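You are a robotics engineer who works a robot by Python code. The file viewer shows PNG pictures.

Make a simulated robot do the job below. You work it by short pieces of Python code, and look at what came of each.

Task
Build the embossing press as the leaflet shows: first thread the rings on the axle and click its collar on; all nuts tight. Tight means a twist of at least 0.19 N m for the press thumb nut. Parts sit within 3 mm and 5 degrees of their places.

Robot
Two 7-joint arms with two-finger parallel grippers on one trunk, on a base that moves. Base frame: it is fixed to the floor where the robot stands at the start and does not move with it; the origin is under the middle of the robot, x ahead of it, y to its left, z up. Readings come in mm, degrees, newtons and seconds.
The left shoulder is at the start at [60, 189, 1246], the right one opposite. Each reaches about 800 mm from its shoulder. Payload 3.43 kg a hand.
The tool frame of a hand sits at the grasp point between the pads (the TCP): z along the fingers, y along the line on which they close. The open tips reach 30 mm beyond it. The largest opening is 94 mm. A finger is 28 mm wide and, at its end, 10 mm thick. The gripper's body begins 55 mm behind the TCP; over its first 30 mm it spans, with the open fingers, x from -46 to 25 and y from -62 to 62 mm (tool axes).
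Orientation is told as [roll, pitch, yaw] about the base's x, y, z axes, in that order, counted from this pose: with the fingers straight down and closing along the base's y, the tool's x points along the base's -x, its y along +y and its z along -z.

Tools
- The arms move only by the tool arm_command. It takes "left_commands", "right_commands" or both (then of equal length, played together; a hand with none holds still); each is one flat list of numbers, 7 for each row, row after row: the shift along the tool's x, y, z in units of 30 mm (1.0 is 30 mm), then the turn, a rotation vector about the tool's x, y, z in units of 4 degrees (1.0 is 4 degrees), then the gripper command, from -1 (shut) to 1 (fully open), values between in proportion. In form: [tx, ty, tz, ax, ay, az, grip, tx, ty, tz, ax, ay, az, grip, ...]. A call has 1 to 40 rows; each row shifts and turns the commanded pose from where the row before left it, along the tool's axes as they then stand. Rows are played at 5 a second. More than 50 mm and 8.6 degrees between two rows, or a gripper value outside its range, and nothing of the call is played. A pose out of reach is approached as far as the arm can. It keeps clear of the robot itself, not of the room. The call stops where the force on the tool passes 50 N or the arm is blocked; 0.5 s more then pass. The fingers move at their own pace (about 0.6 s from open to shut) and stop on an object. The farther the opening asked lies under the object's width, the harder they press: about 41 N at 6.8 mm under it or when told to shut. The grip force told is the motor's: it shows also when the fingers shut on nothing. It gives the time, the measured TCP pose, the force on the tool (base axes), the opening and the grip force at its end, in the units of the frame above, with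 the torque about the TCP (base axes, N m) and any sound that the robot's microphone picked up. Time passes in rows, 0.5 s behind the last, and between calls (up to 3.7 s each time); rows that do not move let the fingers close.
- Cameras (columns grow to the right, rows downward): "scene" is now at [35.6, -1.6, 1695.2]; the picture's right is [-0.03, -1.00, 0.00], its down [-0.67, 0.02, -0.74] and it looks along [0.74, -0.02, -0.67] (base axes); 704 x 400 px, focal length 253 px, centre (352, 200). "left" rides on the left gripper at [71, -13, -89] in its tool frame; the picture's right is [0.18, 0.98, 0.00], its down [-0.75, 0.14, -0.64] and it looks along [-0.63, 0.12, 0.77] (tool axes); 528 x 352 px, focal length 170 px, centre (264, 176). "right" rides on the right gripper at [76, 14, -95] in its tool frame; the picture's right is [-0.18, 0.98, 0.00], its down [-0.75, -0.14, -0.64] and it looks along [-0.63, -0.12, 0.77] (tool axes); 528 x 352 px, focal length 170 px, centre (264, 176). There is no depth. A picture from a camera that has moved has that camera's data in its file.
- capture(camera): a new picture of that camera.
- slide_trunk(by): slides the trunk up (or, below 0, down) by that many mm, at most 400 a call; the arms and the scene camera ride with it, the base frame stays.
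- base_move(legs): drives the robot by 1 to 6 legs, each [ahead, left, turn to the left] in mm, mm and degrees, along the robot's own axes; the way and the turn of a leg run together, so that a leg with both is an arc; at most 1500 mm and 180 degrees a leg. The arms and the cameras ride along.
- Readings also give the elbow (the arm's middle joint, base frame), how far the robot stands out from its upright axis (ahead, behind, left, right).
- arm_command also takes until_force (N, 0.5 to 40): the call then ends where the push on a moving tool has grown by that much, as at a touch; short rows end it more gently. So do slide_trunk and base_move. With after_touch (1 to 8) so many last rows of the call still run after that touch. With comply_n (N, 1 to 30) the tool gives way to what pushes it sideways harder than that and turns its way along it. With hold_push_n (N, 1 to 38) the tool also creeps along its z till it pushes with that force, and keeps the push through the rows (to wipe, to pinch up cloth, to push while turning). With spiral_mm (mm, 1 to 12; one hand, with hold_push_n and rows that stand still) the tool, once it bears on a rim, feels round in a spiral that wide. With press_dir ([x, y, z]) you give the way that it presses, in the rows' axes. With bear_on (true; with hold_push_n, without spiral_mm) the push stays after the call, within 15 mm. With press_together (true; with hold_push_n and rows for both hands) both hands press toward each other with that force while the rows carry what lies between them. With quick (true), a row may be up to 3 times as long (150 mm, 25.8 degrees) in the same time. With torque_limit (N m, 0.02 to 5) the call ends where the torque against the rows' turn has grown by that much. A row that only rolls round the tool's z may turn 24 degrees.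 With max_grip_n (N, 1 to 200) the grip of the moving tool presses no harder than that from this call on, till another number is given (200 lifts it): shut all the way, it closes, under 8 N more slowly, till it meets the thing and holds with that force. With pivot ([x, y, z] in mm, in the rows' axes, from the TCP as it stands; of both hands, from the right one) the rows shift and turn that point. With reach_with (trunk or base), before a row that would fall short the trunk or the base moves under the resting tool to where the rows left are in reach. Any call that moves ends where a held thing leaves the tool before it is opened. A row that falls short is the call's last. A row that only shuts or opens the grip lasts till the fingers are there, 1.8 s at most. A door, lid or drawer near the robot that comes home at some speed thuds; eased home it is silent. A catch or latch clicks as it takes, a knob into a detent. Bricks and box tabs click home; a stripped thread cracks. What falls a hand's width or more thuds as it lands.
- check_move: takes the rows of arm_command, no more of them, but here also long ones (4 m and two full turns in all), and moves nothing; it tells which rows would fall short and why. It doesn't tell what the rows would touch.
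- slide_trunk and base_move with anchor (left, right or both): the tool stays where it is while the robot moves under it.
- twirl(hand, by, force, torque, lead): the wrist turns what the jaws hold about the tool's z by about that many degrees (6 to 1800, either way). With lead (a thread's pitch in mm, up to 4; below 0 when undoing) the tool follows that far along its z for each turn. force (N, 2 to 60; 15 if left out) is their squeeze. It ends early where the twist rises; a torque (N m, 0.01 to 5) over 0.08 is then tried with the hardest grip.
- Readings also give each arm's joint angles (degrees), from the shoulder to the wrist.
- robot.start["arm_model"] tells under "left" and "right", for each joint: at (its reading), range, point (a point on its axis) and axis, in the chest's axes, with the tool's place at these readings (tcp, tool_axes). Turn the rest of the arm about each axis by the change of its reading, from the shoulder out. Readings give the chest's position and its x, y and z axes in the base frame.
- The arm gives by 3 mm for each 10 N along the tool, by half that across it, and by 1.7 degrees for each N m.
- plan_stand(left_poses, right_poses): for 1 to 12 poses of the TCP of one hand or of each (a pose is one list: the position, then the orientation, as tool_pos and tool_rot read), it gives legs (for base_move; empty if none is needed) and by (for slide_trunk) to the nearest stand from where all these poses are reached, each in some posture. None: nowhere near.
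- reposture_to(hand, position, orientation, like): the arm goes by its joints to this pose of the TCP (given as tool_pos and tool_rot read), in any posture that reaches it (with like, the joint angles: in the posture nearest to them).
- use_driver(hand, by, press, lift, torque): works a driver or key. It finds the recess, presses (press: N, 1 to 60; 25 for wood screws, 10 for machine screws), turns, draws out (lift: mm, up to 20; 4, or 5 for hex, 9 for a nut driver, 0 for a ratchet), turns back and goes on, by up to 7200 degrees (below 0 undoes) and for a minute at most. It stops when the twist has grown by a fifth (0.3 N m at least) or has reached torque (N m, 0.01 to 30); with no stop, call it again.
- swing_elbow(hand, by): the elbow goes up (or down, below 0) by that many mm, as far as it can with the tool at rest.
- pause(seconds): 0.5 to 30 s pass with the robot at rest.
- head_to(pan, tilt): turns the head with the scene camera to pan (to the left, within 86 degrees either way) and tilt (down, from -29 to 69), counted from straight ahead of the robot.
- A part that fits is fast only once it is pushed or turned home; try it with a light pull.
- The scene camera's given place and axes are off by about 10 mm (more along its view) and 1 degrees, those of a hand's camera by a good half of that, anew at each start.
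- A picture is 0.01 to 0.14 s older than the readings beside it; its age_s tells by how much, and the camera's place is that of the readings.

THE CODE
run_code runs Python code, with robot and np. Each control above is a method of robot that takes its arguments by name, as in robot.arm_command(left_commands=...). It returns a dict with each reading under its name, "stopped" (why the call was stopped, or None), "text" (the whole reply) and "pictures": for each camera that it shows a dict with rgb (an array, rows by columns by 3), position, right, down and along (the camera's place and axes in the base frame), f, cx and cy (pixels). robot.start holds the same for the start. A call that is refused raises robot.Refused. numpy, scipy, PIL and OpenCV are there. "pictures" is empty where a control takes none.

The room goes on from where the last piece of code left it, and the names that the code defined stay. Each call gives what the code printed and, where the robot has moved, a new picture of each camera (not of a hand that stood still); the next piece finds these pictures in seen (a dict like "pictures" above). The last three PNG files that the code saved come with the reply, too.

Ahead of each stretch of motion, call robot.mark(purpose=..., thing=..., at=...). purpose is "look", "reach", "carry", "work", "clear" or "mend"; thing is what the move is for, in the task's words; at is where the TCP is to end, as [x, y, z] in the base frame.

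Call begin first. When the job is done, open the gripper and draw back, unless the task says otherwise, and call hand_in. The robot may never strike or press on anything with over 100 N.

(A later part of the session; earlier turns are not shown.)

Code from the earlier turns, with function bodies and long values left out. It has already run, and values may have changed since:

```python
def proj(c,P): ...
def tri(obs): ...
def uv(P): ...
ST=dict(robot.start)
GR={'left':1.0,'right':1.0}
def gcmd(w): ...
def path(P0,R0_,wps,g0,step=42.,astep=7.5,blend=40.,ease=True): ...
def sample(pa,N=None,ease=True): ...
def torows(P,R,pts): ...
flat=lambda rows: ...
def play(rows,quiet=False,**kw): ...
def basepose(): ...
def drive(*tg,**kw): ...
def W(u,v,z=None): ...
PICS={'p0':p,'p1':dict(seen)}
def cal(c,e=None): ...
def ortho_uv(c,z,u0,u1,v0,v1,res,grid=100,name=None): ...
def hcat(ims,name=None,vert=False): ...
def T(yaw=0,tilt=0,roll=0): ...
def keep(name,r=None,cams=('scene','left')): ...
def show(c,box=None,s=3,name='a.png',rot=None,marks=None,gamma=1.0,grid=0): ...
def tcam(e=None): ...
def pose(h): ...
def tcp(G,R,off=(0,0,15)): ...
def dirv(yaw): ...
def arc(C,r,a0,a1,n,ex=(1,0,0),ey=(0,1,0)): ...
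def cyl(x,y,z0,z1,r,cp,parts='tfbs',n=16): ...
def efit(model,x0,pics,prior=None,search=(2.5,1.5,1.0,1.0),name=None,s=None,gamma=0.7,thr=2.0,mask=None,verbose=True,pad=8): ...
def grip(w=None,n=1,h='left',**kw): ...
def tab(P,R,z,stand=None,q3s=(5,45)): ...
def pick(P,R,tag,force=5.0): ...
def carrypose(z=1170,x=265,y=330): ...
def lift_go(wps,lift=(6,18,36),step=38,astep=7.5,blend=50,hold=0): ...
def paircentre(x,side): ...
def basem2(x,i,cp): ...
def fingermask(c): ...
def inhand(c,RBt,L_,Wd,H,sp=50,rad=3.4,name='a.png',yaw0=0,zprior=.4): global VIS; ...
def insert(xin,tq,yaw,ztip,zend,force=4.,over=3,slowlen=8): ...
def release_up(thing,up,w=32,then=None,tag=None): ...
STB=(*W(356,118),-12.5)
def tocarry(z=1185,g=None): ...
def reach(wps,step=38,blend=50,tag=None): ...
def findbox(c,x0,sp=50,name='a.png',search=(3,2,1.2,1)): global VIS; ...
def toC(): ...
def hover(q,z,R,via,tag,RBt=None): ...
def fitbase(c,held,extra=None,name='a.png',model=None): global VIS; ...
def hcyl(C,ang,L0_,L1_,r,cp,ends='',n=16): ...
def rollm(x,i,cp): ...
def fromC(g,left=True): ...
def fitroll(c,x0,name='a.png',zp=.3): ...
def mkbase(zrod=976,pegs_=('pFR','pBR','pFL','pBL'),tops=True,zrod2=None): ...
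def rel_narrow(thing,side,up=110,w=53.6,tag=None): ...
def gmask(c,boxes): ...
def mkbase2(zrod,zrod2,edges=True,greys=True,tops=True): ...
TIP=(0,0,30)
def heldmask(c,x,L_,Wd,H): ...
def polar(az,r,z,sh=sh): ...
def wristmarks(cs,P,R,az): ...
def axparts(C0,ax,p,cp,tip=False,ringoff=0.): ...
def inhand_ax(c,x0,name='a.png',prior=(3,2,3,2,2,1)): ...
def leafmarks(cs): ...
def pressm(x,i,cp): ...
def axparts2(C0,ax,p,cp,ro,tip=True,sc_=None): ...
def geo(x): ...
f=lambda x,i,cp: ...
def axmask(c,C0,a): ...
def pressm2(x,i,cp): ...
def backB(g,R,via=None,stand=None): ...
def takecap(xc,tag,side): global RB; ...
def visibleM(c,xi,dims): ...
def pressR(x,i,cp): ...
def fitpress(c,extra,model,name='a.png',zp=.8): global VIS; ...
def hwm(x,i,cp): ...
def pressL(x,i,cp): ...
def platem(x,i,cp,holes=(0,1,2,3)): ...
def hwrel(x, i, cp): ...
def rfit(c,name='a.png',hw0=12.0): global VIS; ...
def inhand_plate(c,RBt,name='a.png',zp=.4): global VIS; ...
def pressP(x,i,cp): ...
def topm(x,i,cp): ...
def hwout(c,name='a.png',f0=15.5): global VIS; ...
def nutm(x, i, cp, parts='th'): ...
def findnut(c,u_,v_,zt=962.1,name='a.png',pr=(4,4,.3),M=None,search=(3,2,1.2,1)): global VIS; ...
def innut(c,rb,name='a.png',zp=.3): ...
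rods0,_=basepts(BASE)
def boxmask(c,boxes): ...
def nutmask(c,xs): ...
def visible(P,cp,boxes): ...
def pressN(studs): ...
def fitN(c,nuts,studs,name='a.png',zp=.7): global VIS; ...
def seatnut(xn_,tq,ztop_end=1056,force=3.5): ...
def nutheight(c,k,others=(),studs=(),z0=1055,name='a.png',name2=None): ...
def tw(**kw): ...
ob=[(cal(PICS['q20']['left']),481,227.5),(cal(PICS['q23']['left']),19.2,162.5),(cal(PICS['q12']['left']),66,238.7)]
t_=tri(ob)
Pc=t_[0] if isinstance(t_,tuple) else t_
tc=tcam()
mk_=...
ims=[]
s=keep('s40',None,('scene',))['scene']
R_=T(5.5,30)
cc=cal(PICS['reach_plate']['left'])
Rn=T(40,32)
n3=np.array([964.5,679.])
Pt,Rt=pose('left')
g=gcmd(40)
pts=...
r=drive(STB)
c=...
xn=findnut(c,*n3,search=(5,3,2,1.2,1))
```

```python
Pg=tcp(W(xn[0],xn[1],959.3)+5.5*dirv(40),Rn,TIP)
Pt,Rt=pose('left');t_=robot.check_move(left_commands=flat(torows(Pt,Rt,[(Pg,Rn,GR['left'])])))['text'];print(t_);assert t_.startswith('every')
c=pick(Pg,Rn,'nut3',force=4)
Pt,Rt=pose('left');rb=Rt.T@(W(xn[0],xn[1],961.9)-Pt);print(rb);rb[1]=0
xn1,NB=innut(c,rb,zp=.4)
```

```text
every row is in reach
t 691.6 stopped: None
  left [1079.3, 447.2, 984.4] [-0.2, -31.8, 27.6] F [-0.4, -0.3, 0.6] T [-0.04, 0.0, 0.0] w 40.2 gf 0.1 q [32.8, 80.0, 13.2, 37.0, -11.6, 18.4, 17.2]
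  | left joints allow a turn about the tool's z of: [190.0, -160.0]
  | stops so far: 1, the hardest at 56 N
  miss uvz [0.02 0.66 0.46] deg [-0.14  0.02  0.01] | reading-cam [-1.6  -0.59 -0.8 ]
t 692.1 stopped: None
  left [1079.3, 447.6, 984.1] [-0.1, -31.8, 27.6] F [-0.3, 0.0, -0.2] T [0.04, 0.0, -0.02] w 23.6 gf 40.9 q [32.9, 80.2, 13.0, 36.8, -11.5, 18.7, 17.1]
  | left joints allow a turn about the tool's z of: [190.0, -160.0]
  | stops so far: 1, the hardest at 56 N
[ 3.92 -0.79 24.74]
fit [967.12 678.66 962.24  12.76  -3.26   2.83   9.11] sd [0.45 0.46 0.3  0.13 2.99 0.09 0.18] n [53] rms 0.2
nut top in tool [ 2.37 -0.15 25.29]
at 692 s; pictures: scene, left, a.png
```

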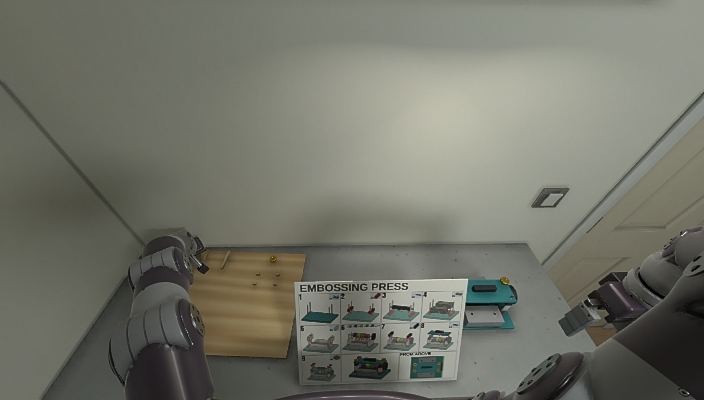

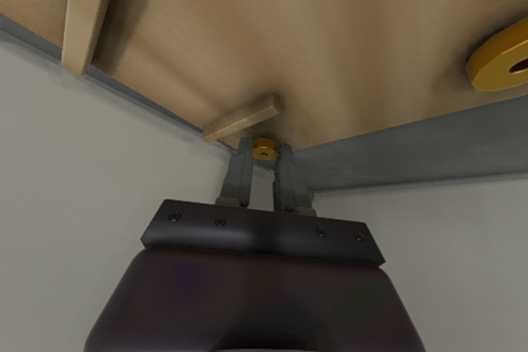

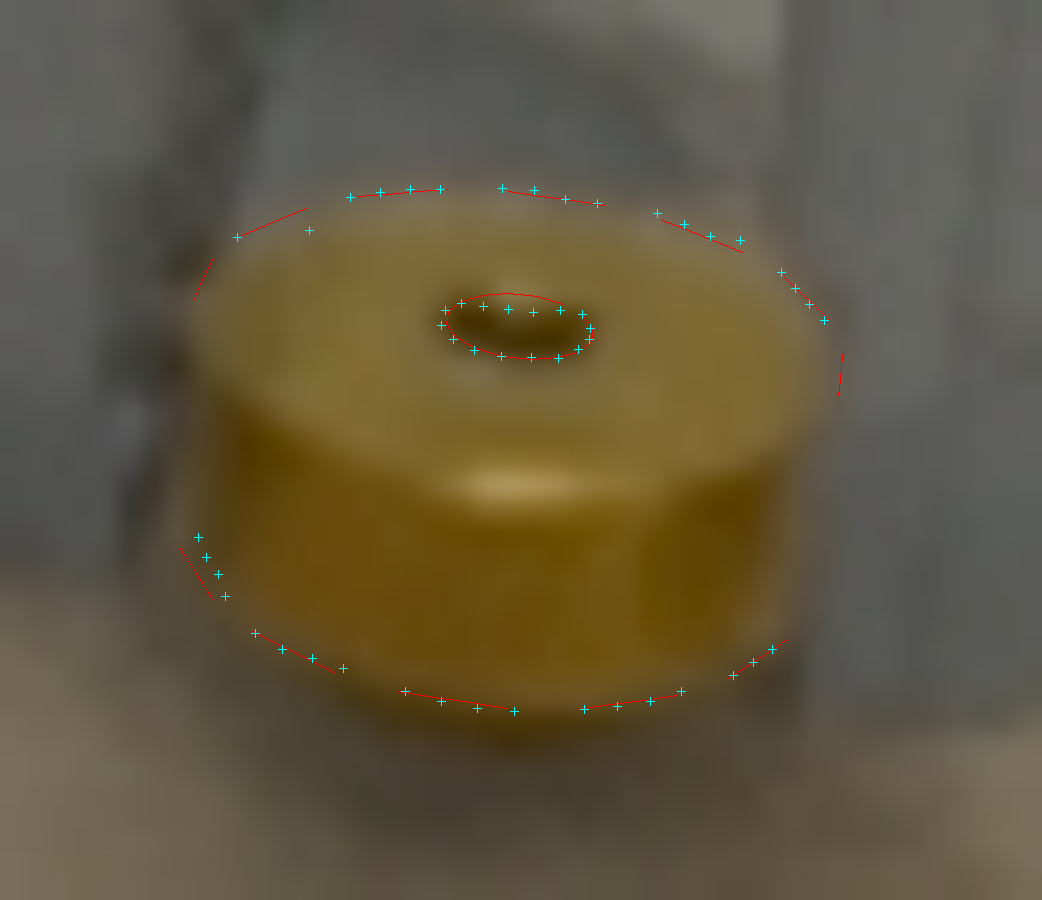

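```python
Pt,Rt=pose('left');tilt3=np.degrees(np.arccos(-Rt[2,2]));print(tilt3)
robot.mark(purpose='carry',thing='thumb nut',at=list(map(float,tcp([*rods0['FR'],1056],T(5.5,tilt3),NB))))
r=lift_go([(W(900,630,1075),T(38,26)),(W(760,545,1140),T(36,10)),(carrypose(1185),T(34.5,0))],hold=1)
assert ST['left_grip_width']>20
toC()
def shoulder():
    b=basepose();a_=np.radians(b[2]);return uv(np.array([b[0]+59.4*np.cos(a_)-188.3*np.sin(a_),b[1]+59.4*np.sin(a_)+188.3*np.cos(a_),0]))[:2]
sh=shoulder();d=uv(np.array([*rods0['FR'],0]))[:2]-sh;az=np.degrees(np.arctan2(d[1],d[0]));print(sh,az)
RB=NB.copy();Rn=T(az,tilt3)
c=hover(rods0['FR'],1073,Rn,[(polar(22,300,1170,sh),T(22,10)),(polar(10,360,1145,sh),T(10,24))],'n3_hover')
xn1,NB1=innut(c,NB,name='b.png',zp=.15)
N1=np.array([803.2,-376.8,1051.8])
xb,rq=fitN(c,[xn1,N1],('FR','FL','BL'));print(rq,xn1[:3])
```

```text
31.849556173738975
every row is in reach 17
t 696.5 stopped: None
  left [706.5, 301.1, 1183.6] [0.1, -0.1, 22.0] F [0.1, 0.6, -1.1] T [-0.01, 0.0, -0.03] w 23.6 gf 41.0 q [34.2, -6.5, 33.5, 123.4, -0.1, 29.5, 0.4]
  | left joints allow a turn about the tool's z of: [170.0, -170.0]
  | stops so far: 1, the hardest at 56 N
  miss uvz [ 0.18 -0.32 -1.08] deg [ 0.19 -0.1  -0.04] | reading-cam [-0.42 -2.11 -0.32]
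t 700.7 stopped: None
  | stops so far: 1, the hardest at 56 N
  base [ 147.9  -652.7   -12.57] [142.8, -653.4, -12.8] chest [147.9, -652.7, 1322.8] out [322.0, 264.0, 383.0, 530.0]
[ 285.66 -605.22    0.  ]
[ 345.29 -416.99] 5.66129498271091
every row is in reach 13
t 703.5 stopped: None
  left [641.6, -530.6, 1096.8] [0.0, -31.6, -6.6] F [0.0, 0.7, -0.9] T [0.0, 0.02, 0.0] w 23.6 gf 41.0 q [5.6, 17.7, 41.3, 109.3, 0.4, -20.0, -0.1]
  | left joints allow a turn about the tool's z of: [170.0, -170.0]
  | stops so far: 1, the hardest at 56 N
  miss uvz [ 0.44 -1.28  0.  ] deg [0.23 0.2  0.19] | reading-cam [-1.13 -0.11  1.06]
fit [ 753.02 -377.63 1072.79   12.34   -0.86    2.68    8.59] sd [0.32 0.1  0.14 0.11 3.4  0.09 0.2 ] n [46] rms 0.24
nut top in tool [ 2.87 -0.01 25.19]
fit [ 777.25 -301.22   -0.38  957.56    1.32    0.78] sd [0.06 0.07 0.04 0.08 0.08 0.09] n [252] rms 0.22
{'FR': array([ 751.75, -376.05]), 'BR': array([ 801.75, -376.38]), 'FL': array([ 752.75, -226.05]), 'BL': array([ 802.75, -226.38])} [ 753.02 -377.63 1072.79]
at 704 s; pictures: scene, right, left, b.png, a.png
```

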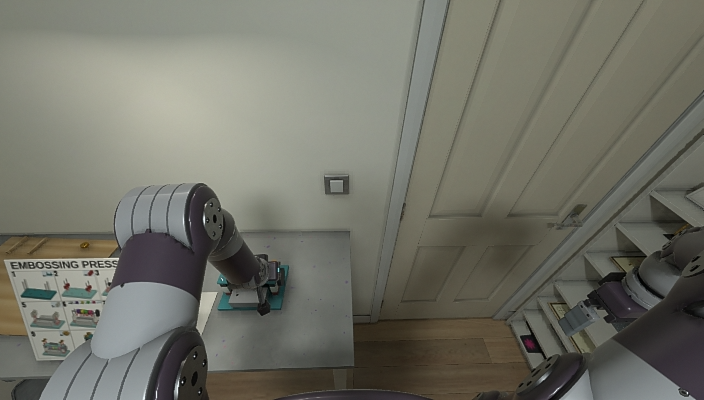

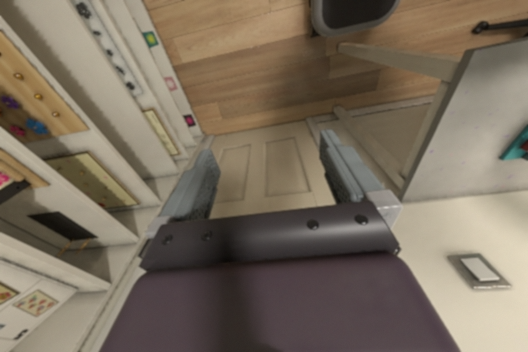

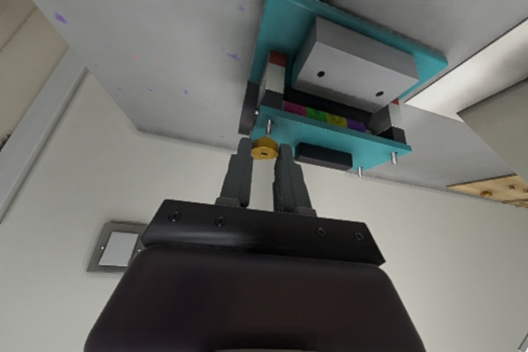

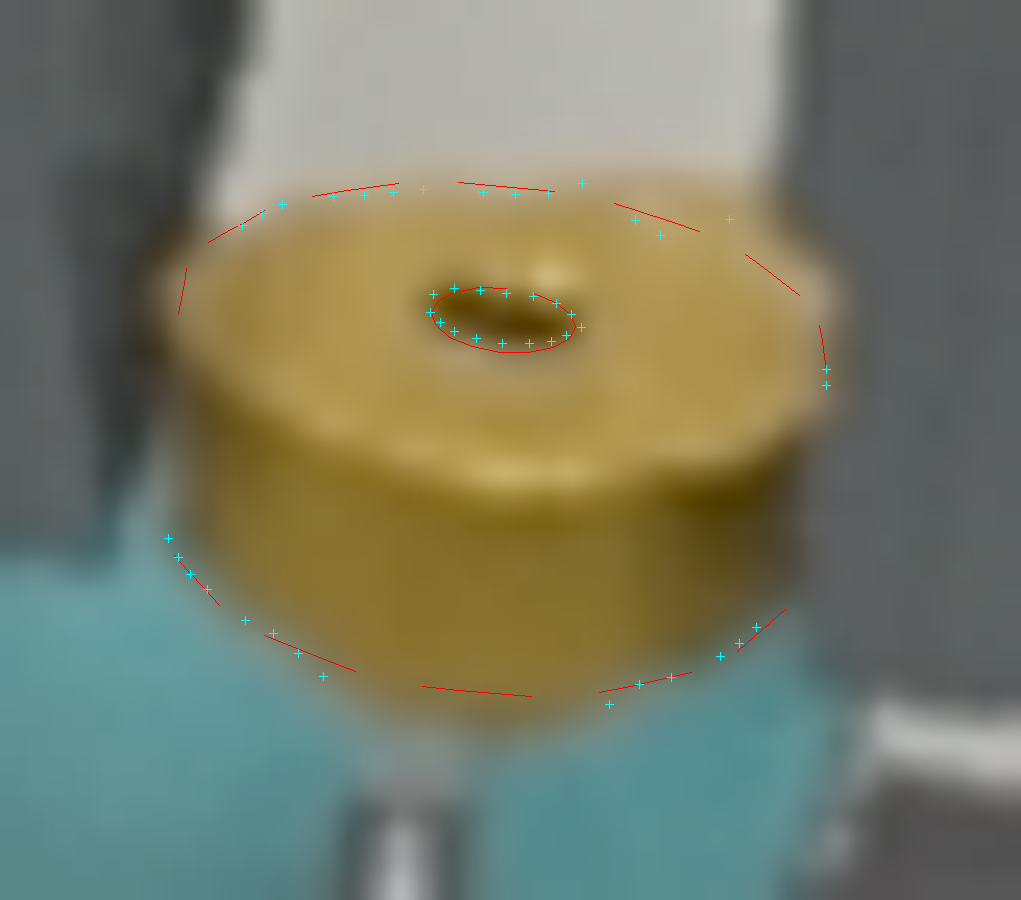

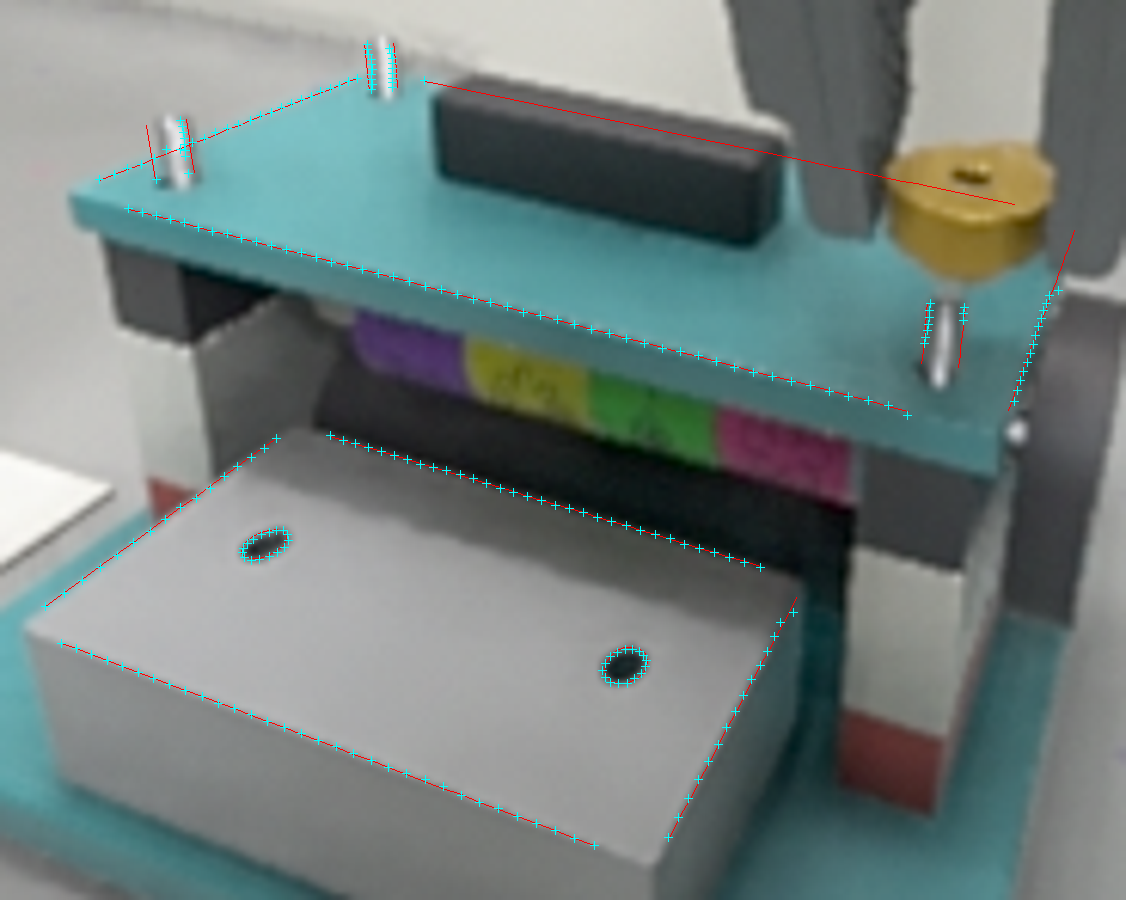

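```python
xn_=xn1.copy();xn_[0]=753.2
r=seatnut(xn_,(752.8,-376.1),ztop_end=1053.5)
c=keep('n3_touch',r,('left',))['left'];show(c,(200,90,330,190),9,'a.png',gamma=.65)
```

```text
t 706.3 stopped: stopped in row 12 (left hand): the force on the tool changed by as much as was asked; the commanded pose now lies on the row's line, as far along as the tool got
  left [641.5, -529.1, 1080.3] [0.1, -31.6, -6.5] F [0.9, 1.2, -0.3] T [0.04, 0.02, 0.06] w 23.6 gf 41.0 q [5.8, 20.3, 42.6, 107.7, 0.3, -22.2, -0.2]
  | left joints allow a turn about the tool's z of: [170.0, -170.0]
  | stops so far: 1, the hardest at 56 N
  | stopped in row 12 (left hand): the force on the tool changed by as much as was asked; the commanded pose now lies on the row's line, as far along as the tool got
nut top [ 753.96 -374.8  1059.01] by reading 1055.0079508081724
at 706 s; pictures: scene, left, a.png
```

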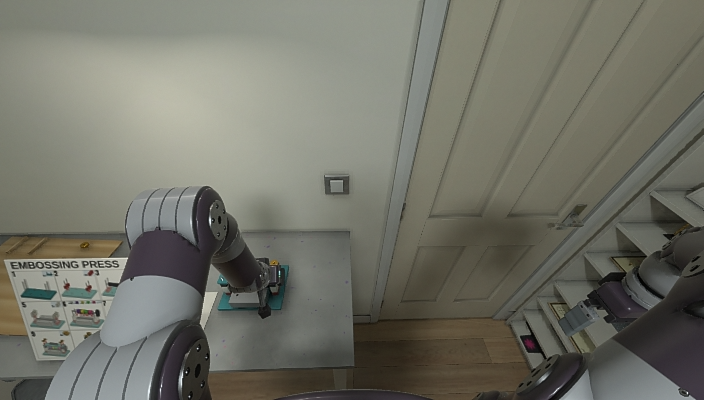

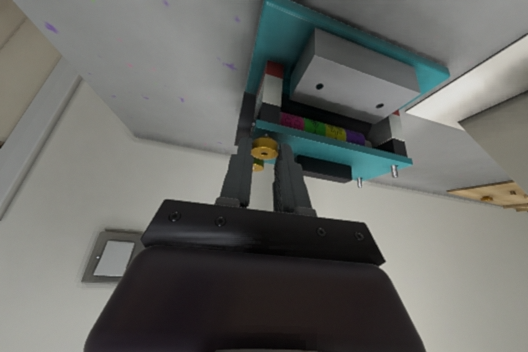

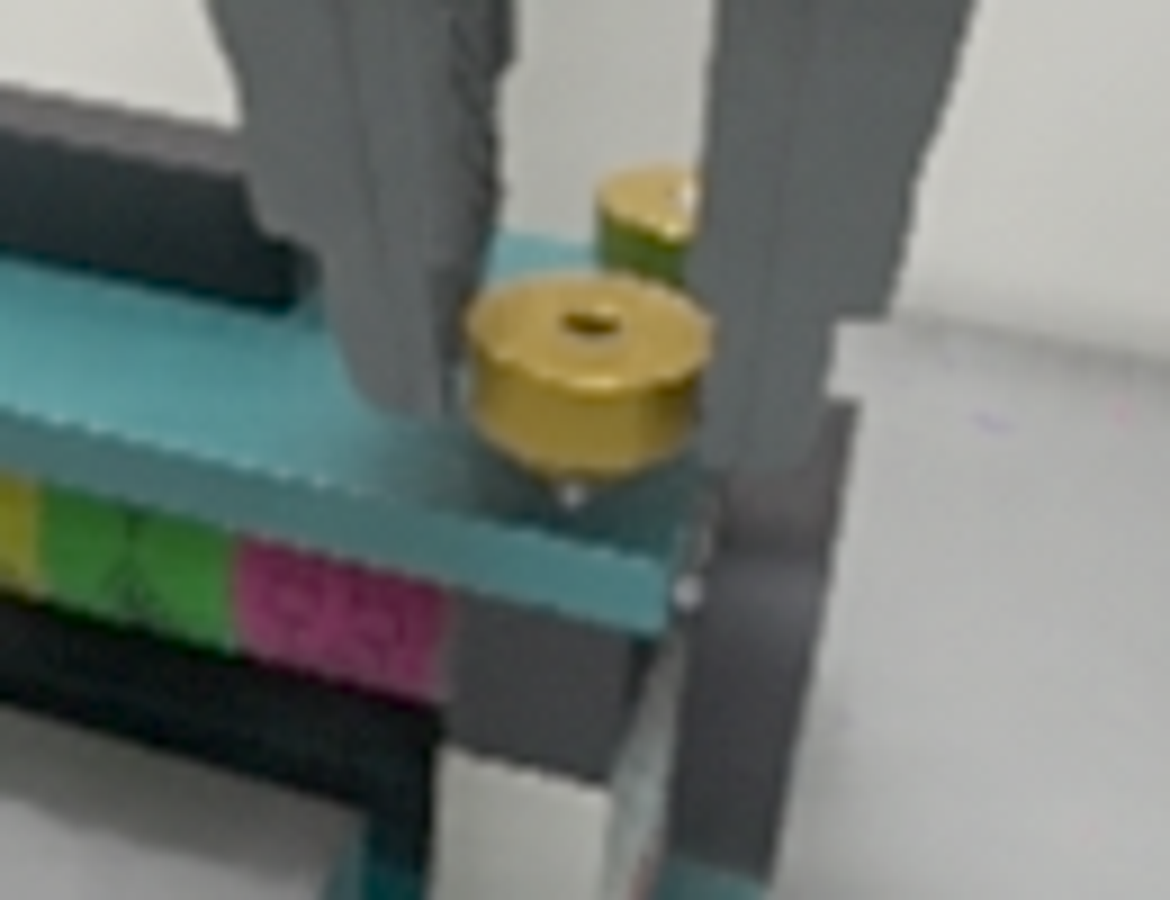

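```python
Pt,Rt=pose('left');Nc=Pt+Rt@np.array([2.6,0,25.25]);Nc[2]=1057.3;g=gcmd(37)
Rv=T(az,0);Pv=Nc+[0,0,21.0]
robot.mark(purpose='work',thing='thumb nut',at=list(map(float,[*rods0['FR'],1073])))
pts=[(Pt,Rt,g)]
for s_ in (0.12,0.33,0.55,0.76,0.92,1.0,1.0):
    R_=T(az,tilt3*(1-s_));pts.append((Nc-R_@((1-s_)*(Rt.T@(Nc-Pt))+s_*np.array([0,0,21.0])),R_,g))
r=play({'left':torows(Pt,Rt,pts)});assert not r['stopped']
c=keep('n3_up',r,('left',))['left']
h_,st_=nutheight(c,'FR',others=[N1],studs=('FL','BL'),z0=1057,name2='b.png')
show(c,(180,70,350,220),7,'a.png',gamma=.65)
```

```text
t 708.5 stopped: None
  left [653.3, -530.4, 1076.6] [0.2, -0.2, -7.0] F [0.3, -0.5, 0.0] T [-0.01, 0.01, 0.06] w 36.5 gf 0.2 q [5.9, 42.7, 11.9, 99.2, -0.3, 26.0, -0.1]
  | left joints allow a turn about the tool's z of: [170.0, -170.0]
  | stops so far: 1, the hardest at 56 N
fit [ 751.83 -376.23 1057.     12.72   -1.49    2.87    9.35] sd [0.08 0.05 0.05 0.06 1.46 0.06 0.26] n [64] rms 0.09
fit [ 776.74 -301.35   -0.5   957.33    0.69    0.67] sd [0.04 0.07 0.04 0.08 0.06 0.08] n [237] rms 0.16
FR nut top over base top 100.66 side miss 0.3 | stud in tool [ 0.28 -0.22 18.59]
at 709 s; pictures: scene, left, b.png, a.png
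```

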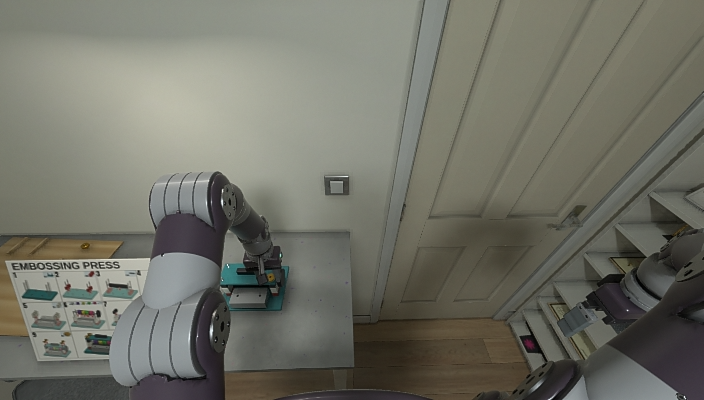

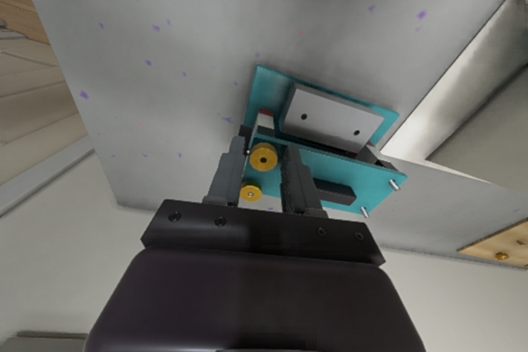

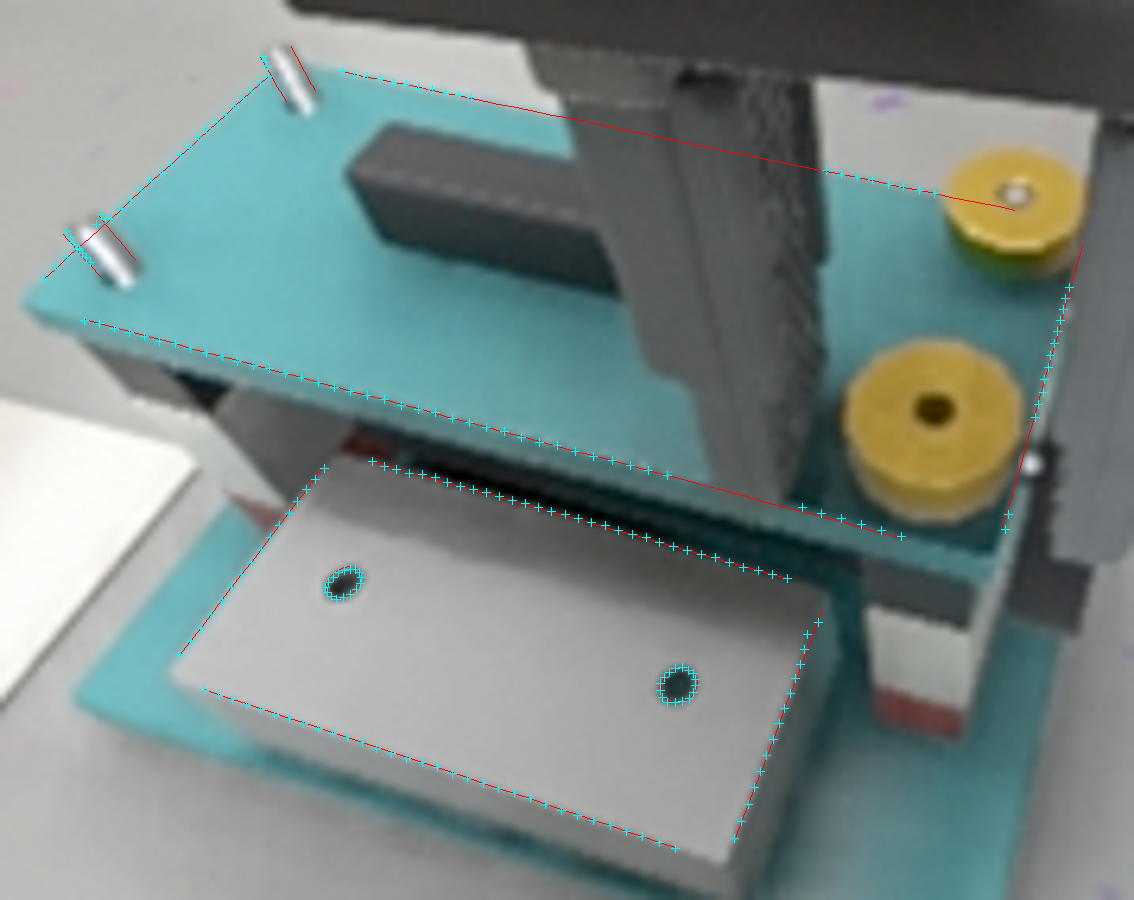

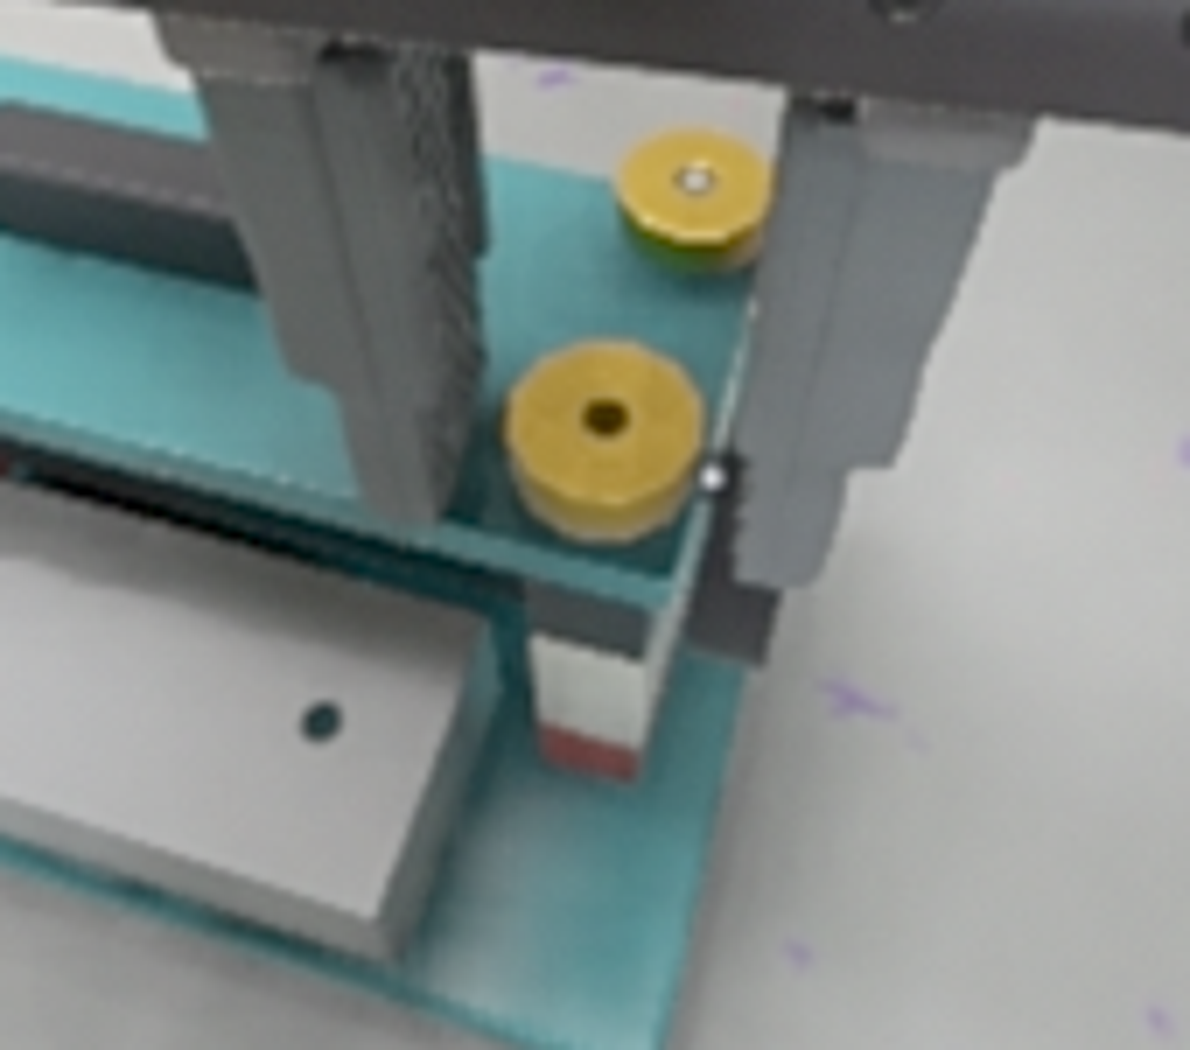

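```python
r=tw(by=1800,force=15,torque=0.28,lead=0.8)
c=keep('n3_t1',None,('left',))['left'];show(c,(180,70,350,220),7,'a.png',gamma=.65)
h_,st_=nutheight(c,'FR',others=[N1],studs=('FL','BL'),z0=1054)
```

```text
t 767.9 stopped: None
  left [652.6, -530.2, 1075.0] [-0.2, -0.1, -157.8] F [-0.1, 0.2, -0.6] T [-0.01, 0.02, 0.02] w 37.8 gf 0.0 q [5.9, 34.7, 28.5, 87.9, -0.1, 29.0, -151.0]
  | stops so far: 1, the hardest at 56 N
  | fingers rolled: 1050.0
  | strokes: 7
fit [ 753.7  -377.44 1053.99   12.83    7.95    1.99    6.73] sd [0.07 0.08 0.05 0.07 1.8  0.07 0.29] n [59] rms 0.25
fit [ 779.06 -302.8    -0.31  956.91   -0.68   -0.33] sd [0.05 0.05 0.03 0.07 0.05 0.12] n [138] rms 0.18
FR nut top over base top 96.8 side miss 0.12 | stud in tool [ 0.5   0.02 21.17]
at 768 s; pictures: scene, left, a.png
```

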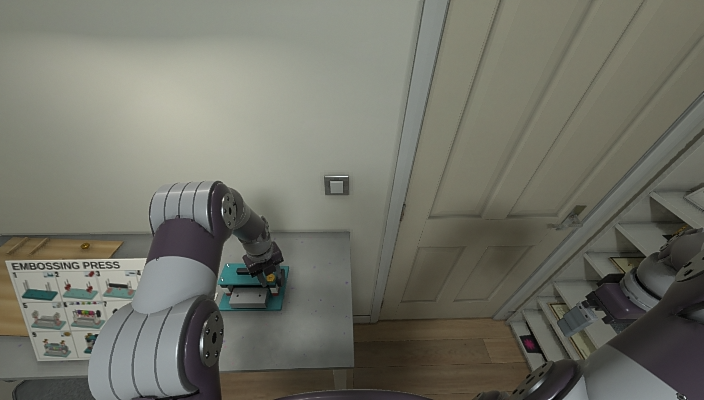

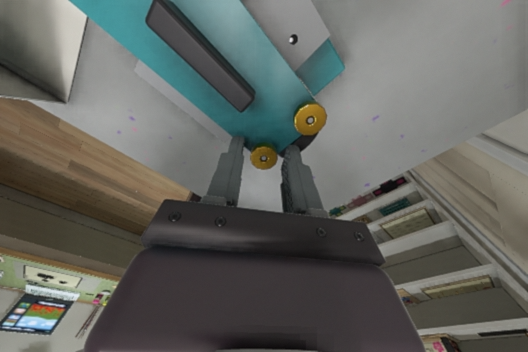

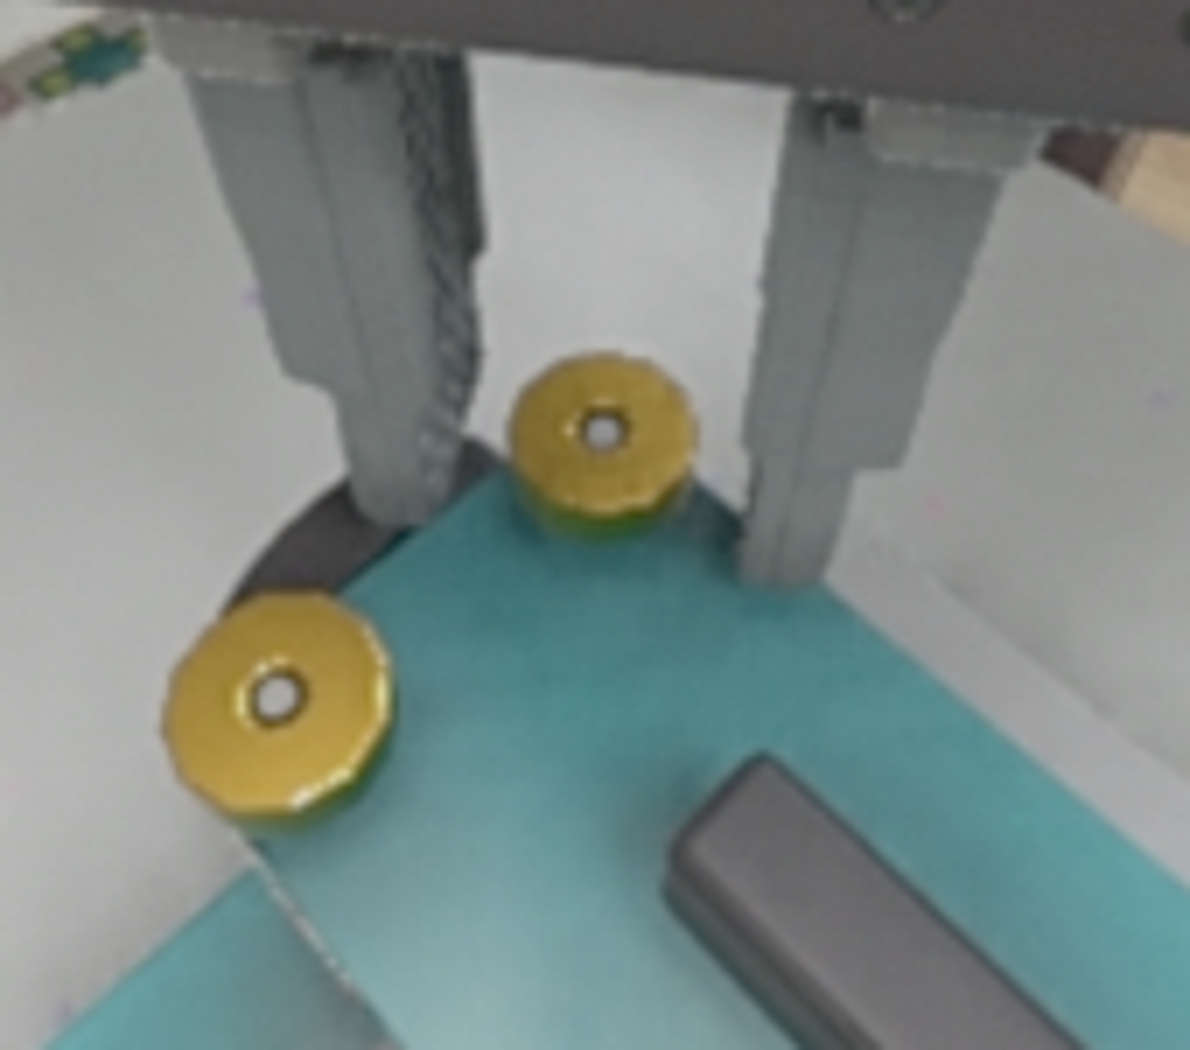

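```python
r=tw(by=1800,force=15,torque=0.28,lead=1.1)
c=keep('n3_t2',None,('left',))['left'];show(c,(180,70,350,220),7,'a.png',gamma=.65)
h_,st_=nutheight(c,'FR',others=[N1],studs=('FL','BL'),z0=1052)
```

```text
t 827.5 stopped: None
  left [653.3, -532.2, 1075.0] [-0.3, 0.1, -158.4] F [0.3, 0.6, 0.0] T [0.0, -0.02, -0.02] w 36.1 gf 0.0 q [5.7, 33.1, 32.0, 85.4, -0.6, 29.4, -151.0]
  | stops so far: 1, the hardest at 56 N
  | fingers rolled: 900.0
  | strokes: 6
fit [ 752.41 -378.61 1051.99   12.62    4.37    2.      7.99] sd [0.07 0.07 0.05 0.07 1.8  0.06 0.29] n [57] rms 0.22
fit [ 778.71 -303.3    -0.39  957.12   -0.67   -0.33] sd [0.05 0.06 0.03 0.08 0.05 0.12] n [140] rms 0.19
FR nut top over base top 96.21 side miss 0.18 | stud in tool [ 0.71 -0.92 20.7 ]
at 828 s; pictures: scene, a.png
```

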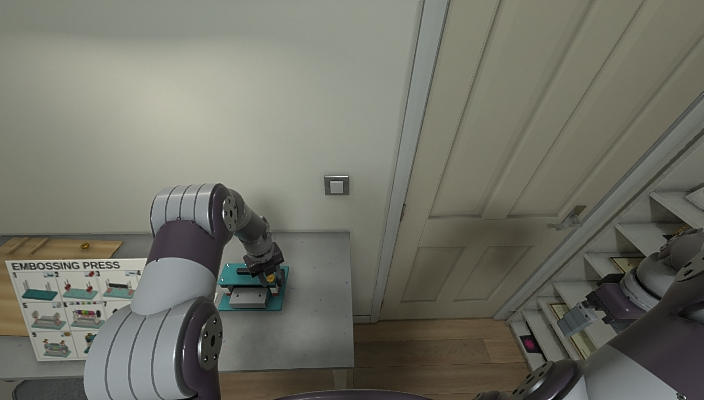

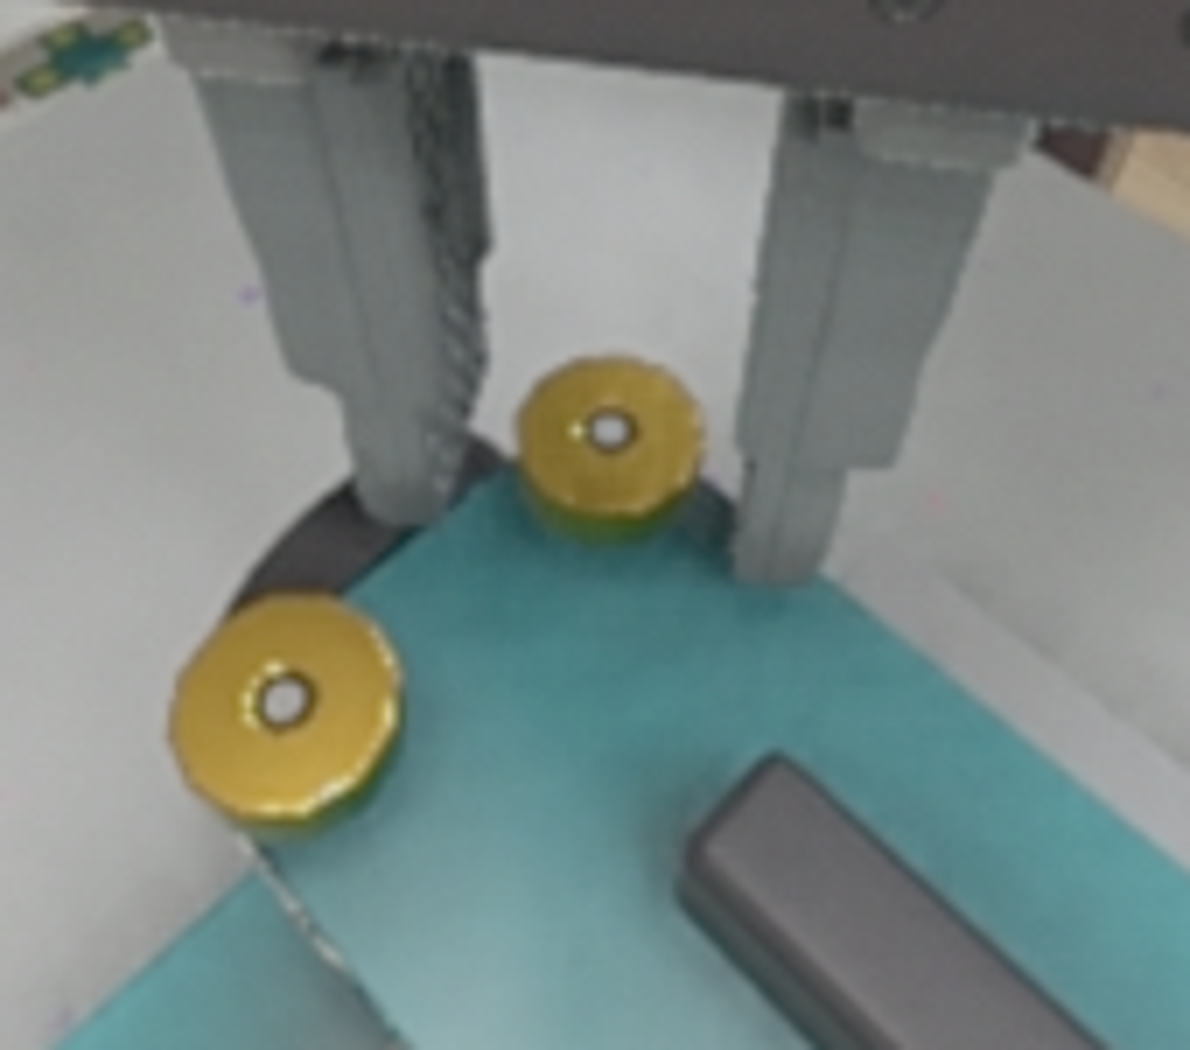

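```python
def roll(deg,g,per=24.,ease=True):
    n=max(1,int(np.ceil(abs(deg)/per)));w=np.ones(n)
    if ease and abs(deg)>2*per: n+=1;w=np.ones(n);w[0]=w[-1]=.5
    return [[0,0,0,0,0,float(deg*k/w.sum()/4),g] for k in w]
def tz(r): return r['left_wrist_torque'][2]
g=GR['left']
rows=[[float(.7*st_[0]/30),float(.8*st_[1]/30),0,0,0,0,g]]+roll(-150,g)
r=play({'left':rows},quiet=True)
r=grip(max_grip_n=200);print('rest',tz(r))
r=play({'left':roll(60,-1,2.0,False)},torque_limit=0.25);print(tz(r))
```

```text
t 830.3 stopped: None
  left [653.0, -531.2, 1073.4] [0.2, -0.1, -8.0] F [-0.7, 0.3, -0.5] T [0.01, 0.04, 0.16] w 22.7 gf 41.0 q [5.8, 33.0, 32.4, 85.2, -0.4, 29.4, -1.0]
  | left joints allow a turn about the tool's z of: [170.0, -170.0]
  | stops so far: 1, the hardest at 56 N
rest 0.16
t 831.7 stopped: stopped in row 3 (left hand): the torque grew by the amount asked; the commanded pose is now the measured one
  left [653.1, -531.2, 1073.4] [0.2, 0.2, -12.1] F [-2.0, -0.8, -0.5] T [0.0, 0.02, 0.05] w 22.6 gf 41.9 q [5.9, 33.2, 32.3, 85.0, -0.3, 29.7, -5.2]
  | left joints allow a turn about the tool's z of: [160.0, -170.0]
  | stops so far: 1, the hardest at 56 N
  | stopped in row 3 (left hand): the torque grew by the amount asked; the commanded pose is now the measured one
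0.05
at 832 s; pictures: scene, left
```

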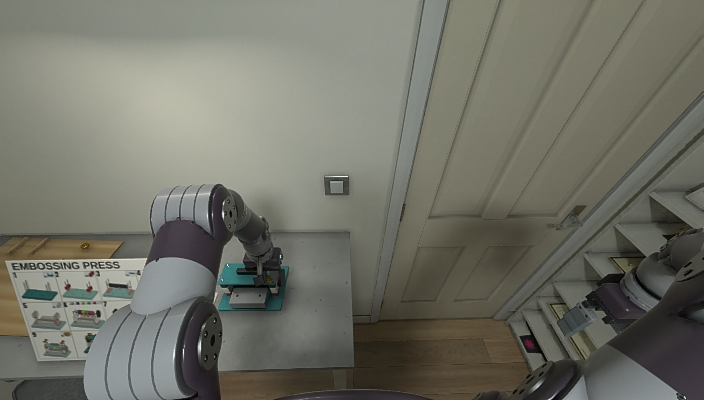

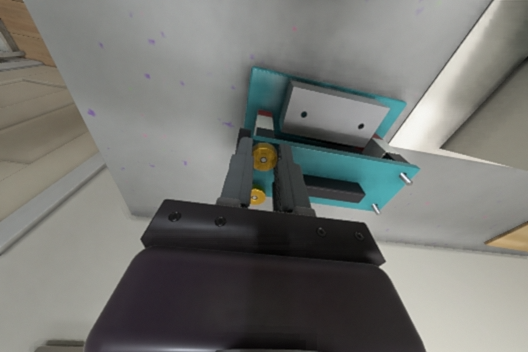

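```python
c=release_up('thumb nut',36,w=37,tag='n3_rel')
def nuth(c,k,z0=1052.5,others=(),studs=()):
    xb,rq=fitN(c,[np.array([*uv(np.array([*rods0[j],0]))[:2],1052.5]) for j in (k,)+tuple(others)],studs,name=None)
    x0=findnut(c,*rq[k],z0,None,(3,3,.05),search=(3,2,1.2,1))
    cc=cal(c);P0=W(*x0[:3]);d=P0-cc['position'];d/=-d[2];s=W(*rq[k]);t=((s-P0[:2])@d[:2])/(d[:2]@d[:2]);P1=P0+t*d
    print(k,'nut top over base top',round(P1[2]-xb[3],2),'side miss',round(float(np.linalg.norm(P1[:2]-s)),2))
nuth(c,'FR',others=('BR',),studs=('FL','BL'));nuth(c,'BR',others=('FR',),studs=('FL','BL'))
show(c,(200,60,420,200),6,'a.png',gamma=.65)
```

```text
t 833.2 stopped: None
  left [652.2, -530.2, 1110.2] [0.2, 0.3, -12.6] F [0.4, 0.2, 0.0] T [0.01, 0.0, 0.0] w 36.8 gf 0.1 q [5.9, 28.5, 30.6, 87.2, -0.4, 33.8, -5.6]
  | left joints allow a turn about the tool's z of: [160.0, -170.0]
  | stops so far: 1, the hardest at 56 N
fit [ 778.37 -301.24   -0.64  957.64    0.57    0.56] sd [0.05 0.08 0.04 0.13 0.07 0.11] n [227] rms 0.16
fit [ 753.54 -376.15 1052.5    12.91   -2.12    1.9     8.52] sd [0.09 0.06 0.05 0.07 1.84 0.08 0.41] n [56] rms 0.25
FR nut top over base top 96.65 side miss 0.36
fit [ 778.37 -301.24   -0.64  957.64    0.57    0.56] sd [0.05 0.08 0.04 0.13 0.07 0.11] n [227] rms 0.16
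fit [ 803.53 -376.98 1052.49   12.13   -2.3     2.41    8.45] sd [0.15 0.09 0.05 0.1  3.24 0.14 0.59] n [48] rms 0.32
BR nut top over base top 95.98 side miss 0.56
at 833 s; pictures: scene, left, a.png
```

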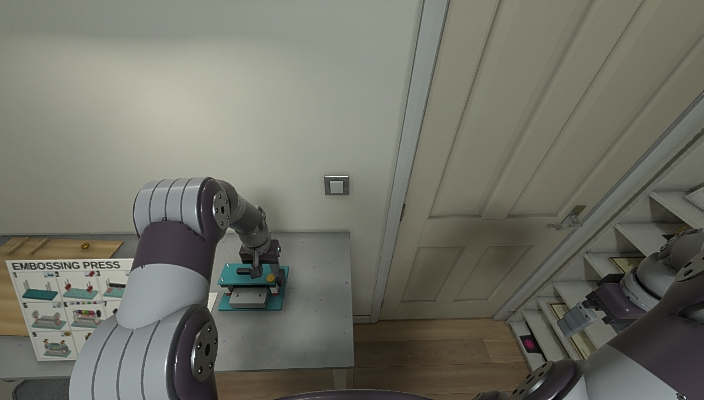

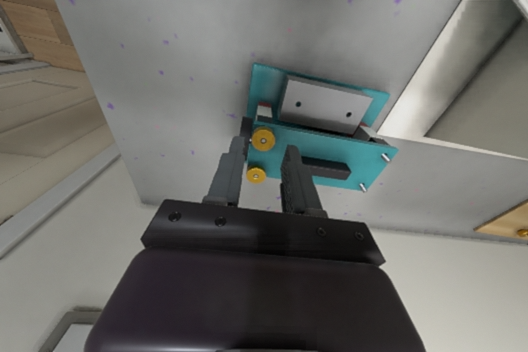

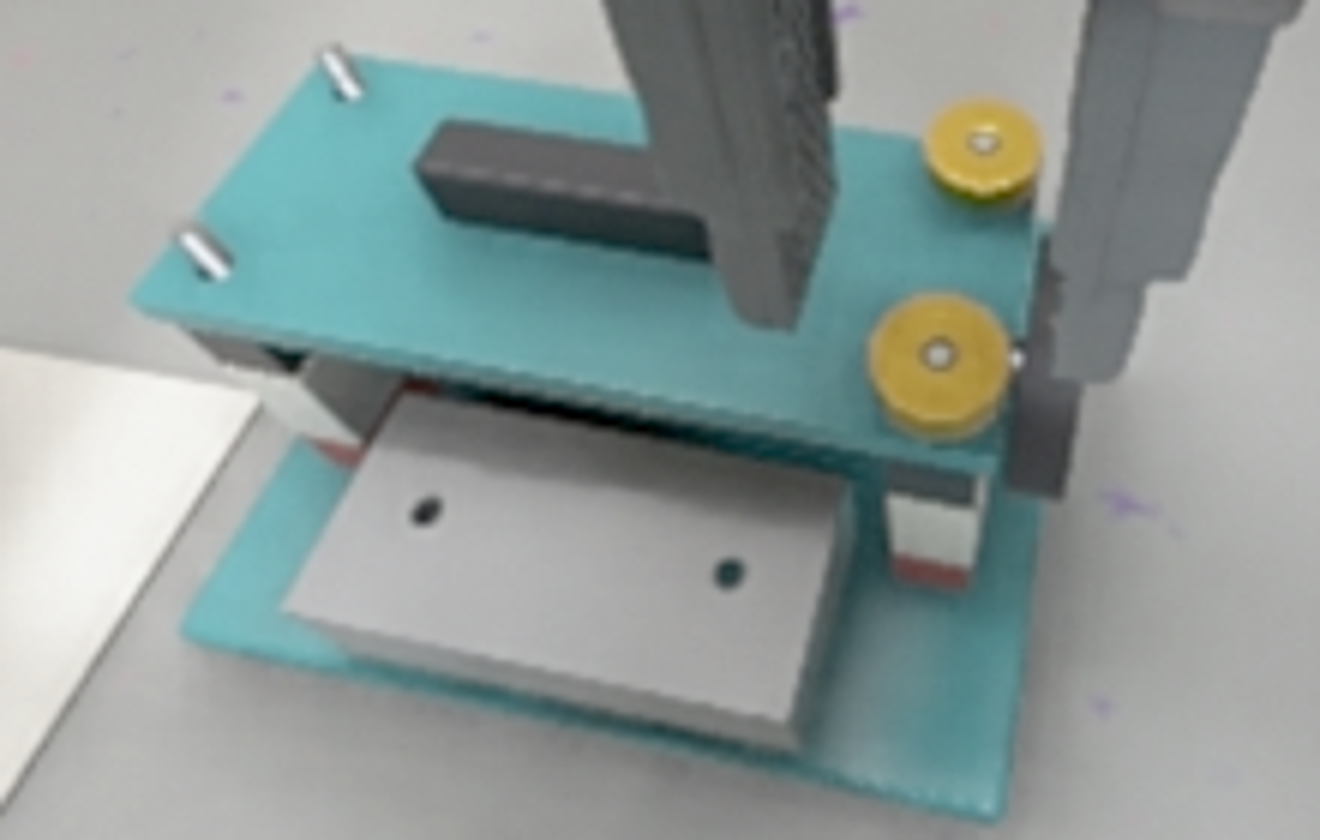

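```python
ks=['reach_nut3','reach_white2','pick_white2','reach_nut1','pick_nut1','p37']
pics=[cal(PICS[k]['left']) for k in ks];VIS={}
def f(x,i,cp):
    o=x[5+3*i:8+3*i];C=W(x[0],x[1],x[2])+o
    return cyl(C[0],C[1],C[2]-x[4],C[2],x[3],cp,'tb',24)+[arc(C,3.0,0,5.9,16)]
x=efit(f,[833,671.3,962,12.5,9]+[0]*(3*len(ks)),pics,prior=[4,4,4,1,2]+[.7]*(3*len(ks)),name='a.png',search=(5,3,2,1.2,1),verbose=False);print(x[:5]);print(x[5:].reshape(-1,3))
c_=PICS['n3_touch']['left'];cc=cal(c_)
xb,rq=fitN(c_,[np.array([753.5,-376,1058.5]),N1],('FL','BL'),name=None)
ims=[]
q_=W(*rq['FR'])
mk_=[(proj(cc,arc([*q_,xb[3]+80.8],3.4,0,6.28,24)[0]),(255,0,0))]+[(proj(cc,np.array([[*q_,xb[3]+z]])),(0,255,255)) for z in (80.8,85,90,95,100)]
ims=[show(c_,(243,125,288,170),16,None,gamma=.6,marks=mk_),show(c_,(243,125,288,170),16,None,gamma=.6)]
hcat(ims,'b.png')
show(PICS['reach_nut3']['left'],(400,0,500,85),10,'c.png',gamma=.6)
```

```text
[833.42 671.16 962.19  12.09   8.64]
[[-0.19 -1.38 -0.46]
 [ 1.73  0.31  1.23]
 [ 0.65  0.24  0.95]
 [-1.29 -0.02 -0.04]
 [-0.73  0.03  0.24]
 [-0.16  0.81 -1.91]]
fit [ 776.97 -304.52   -0.42  960.7     0.56    1.99] sd [0.09 0.12 0.04 0.12 0.11 0.15] n [182] rms 0.26
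at 833 s; pictures: a.png, b.png, c.png
```

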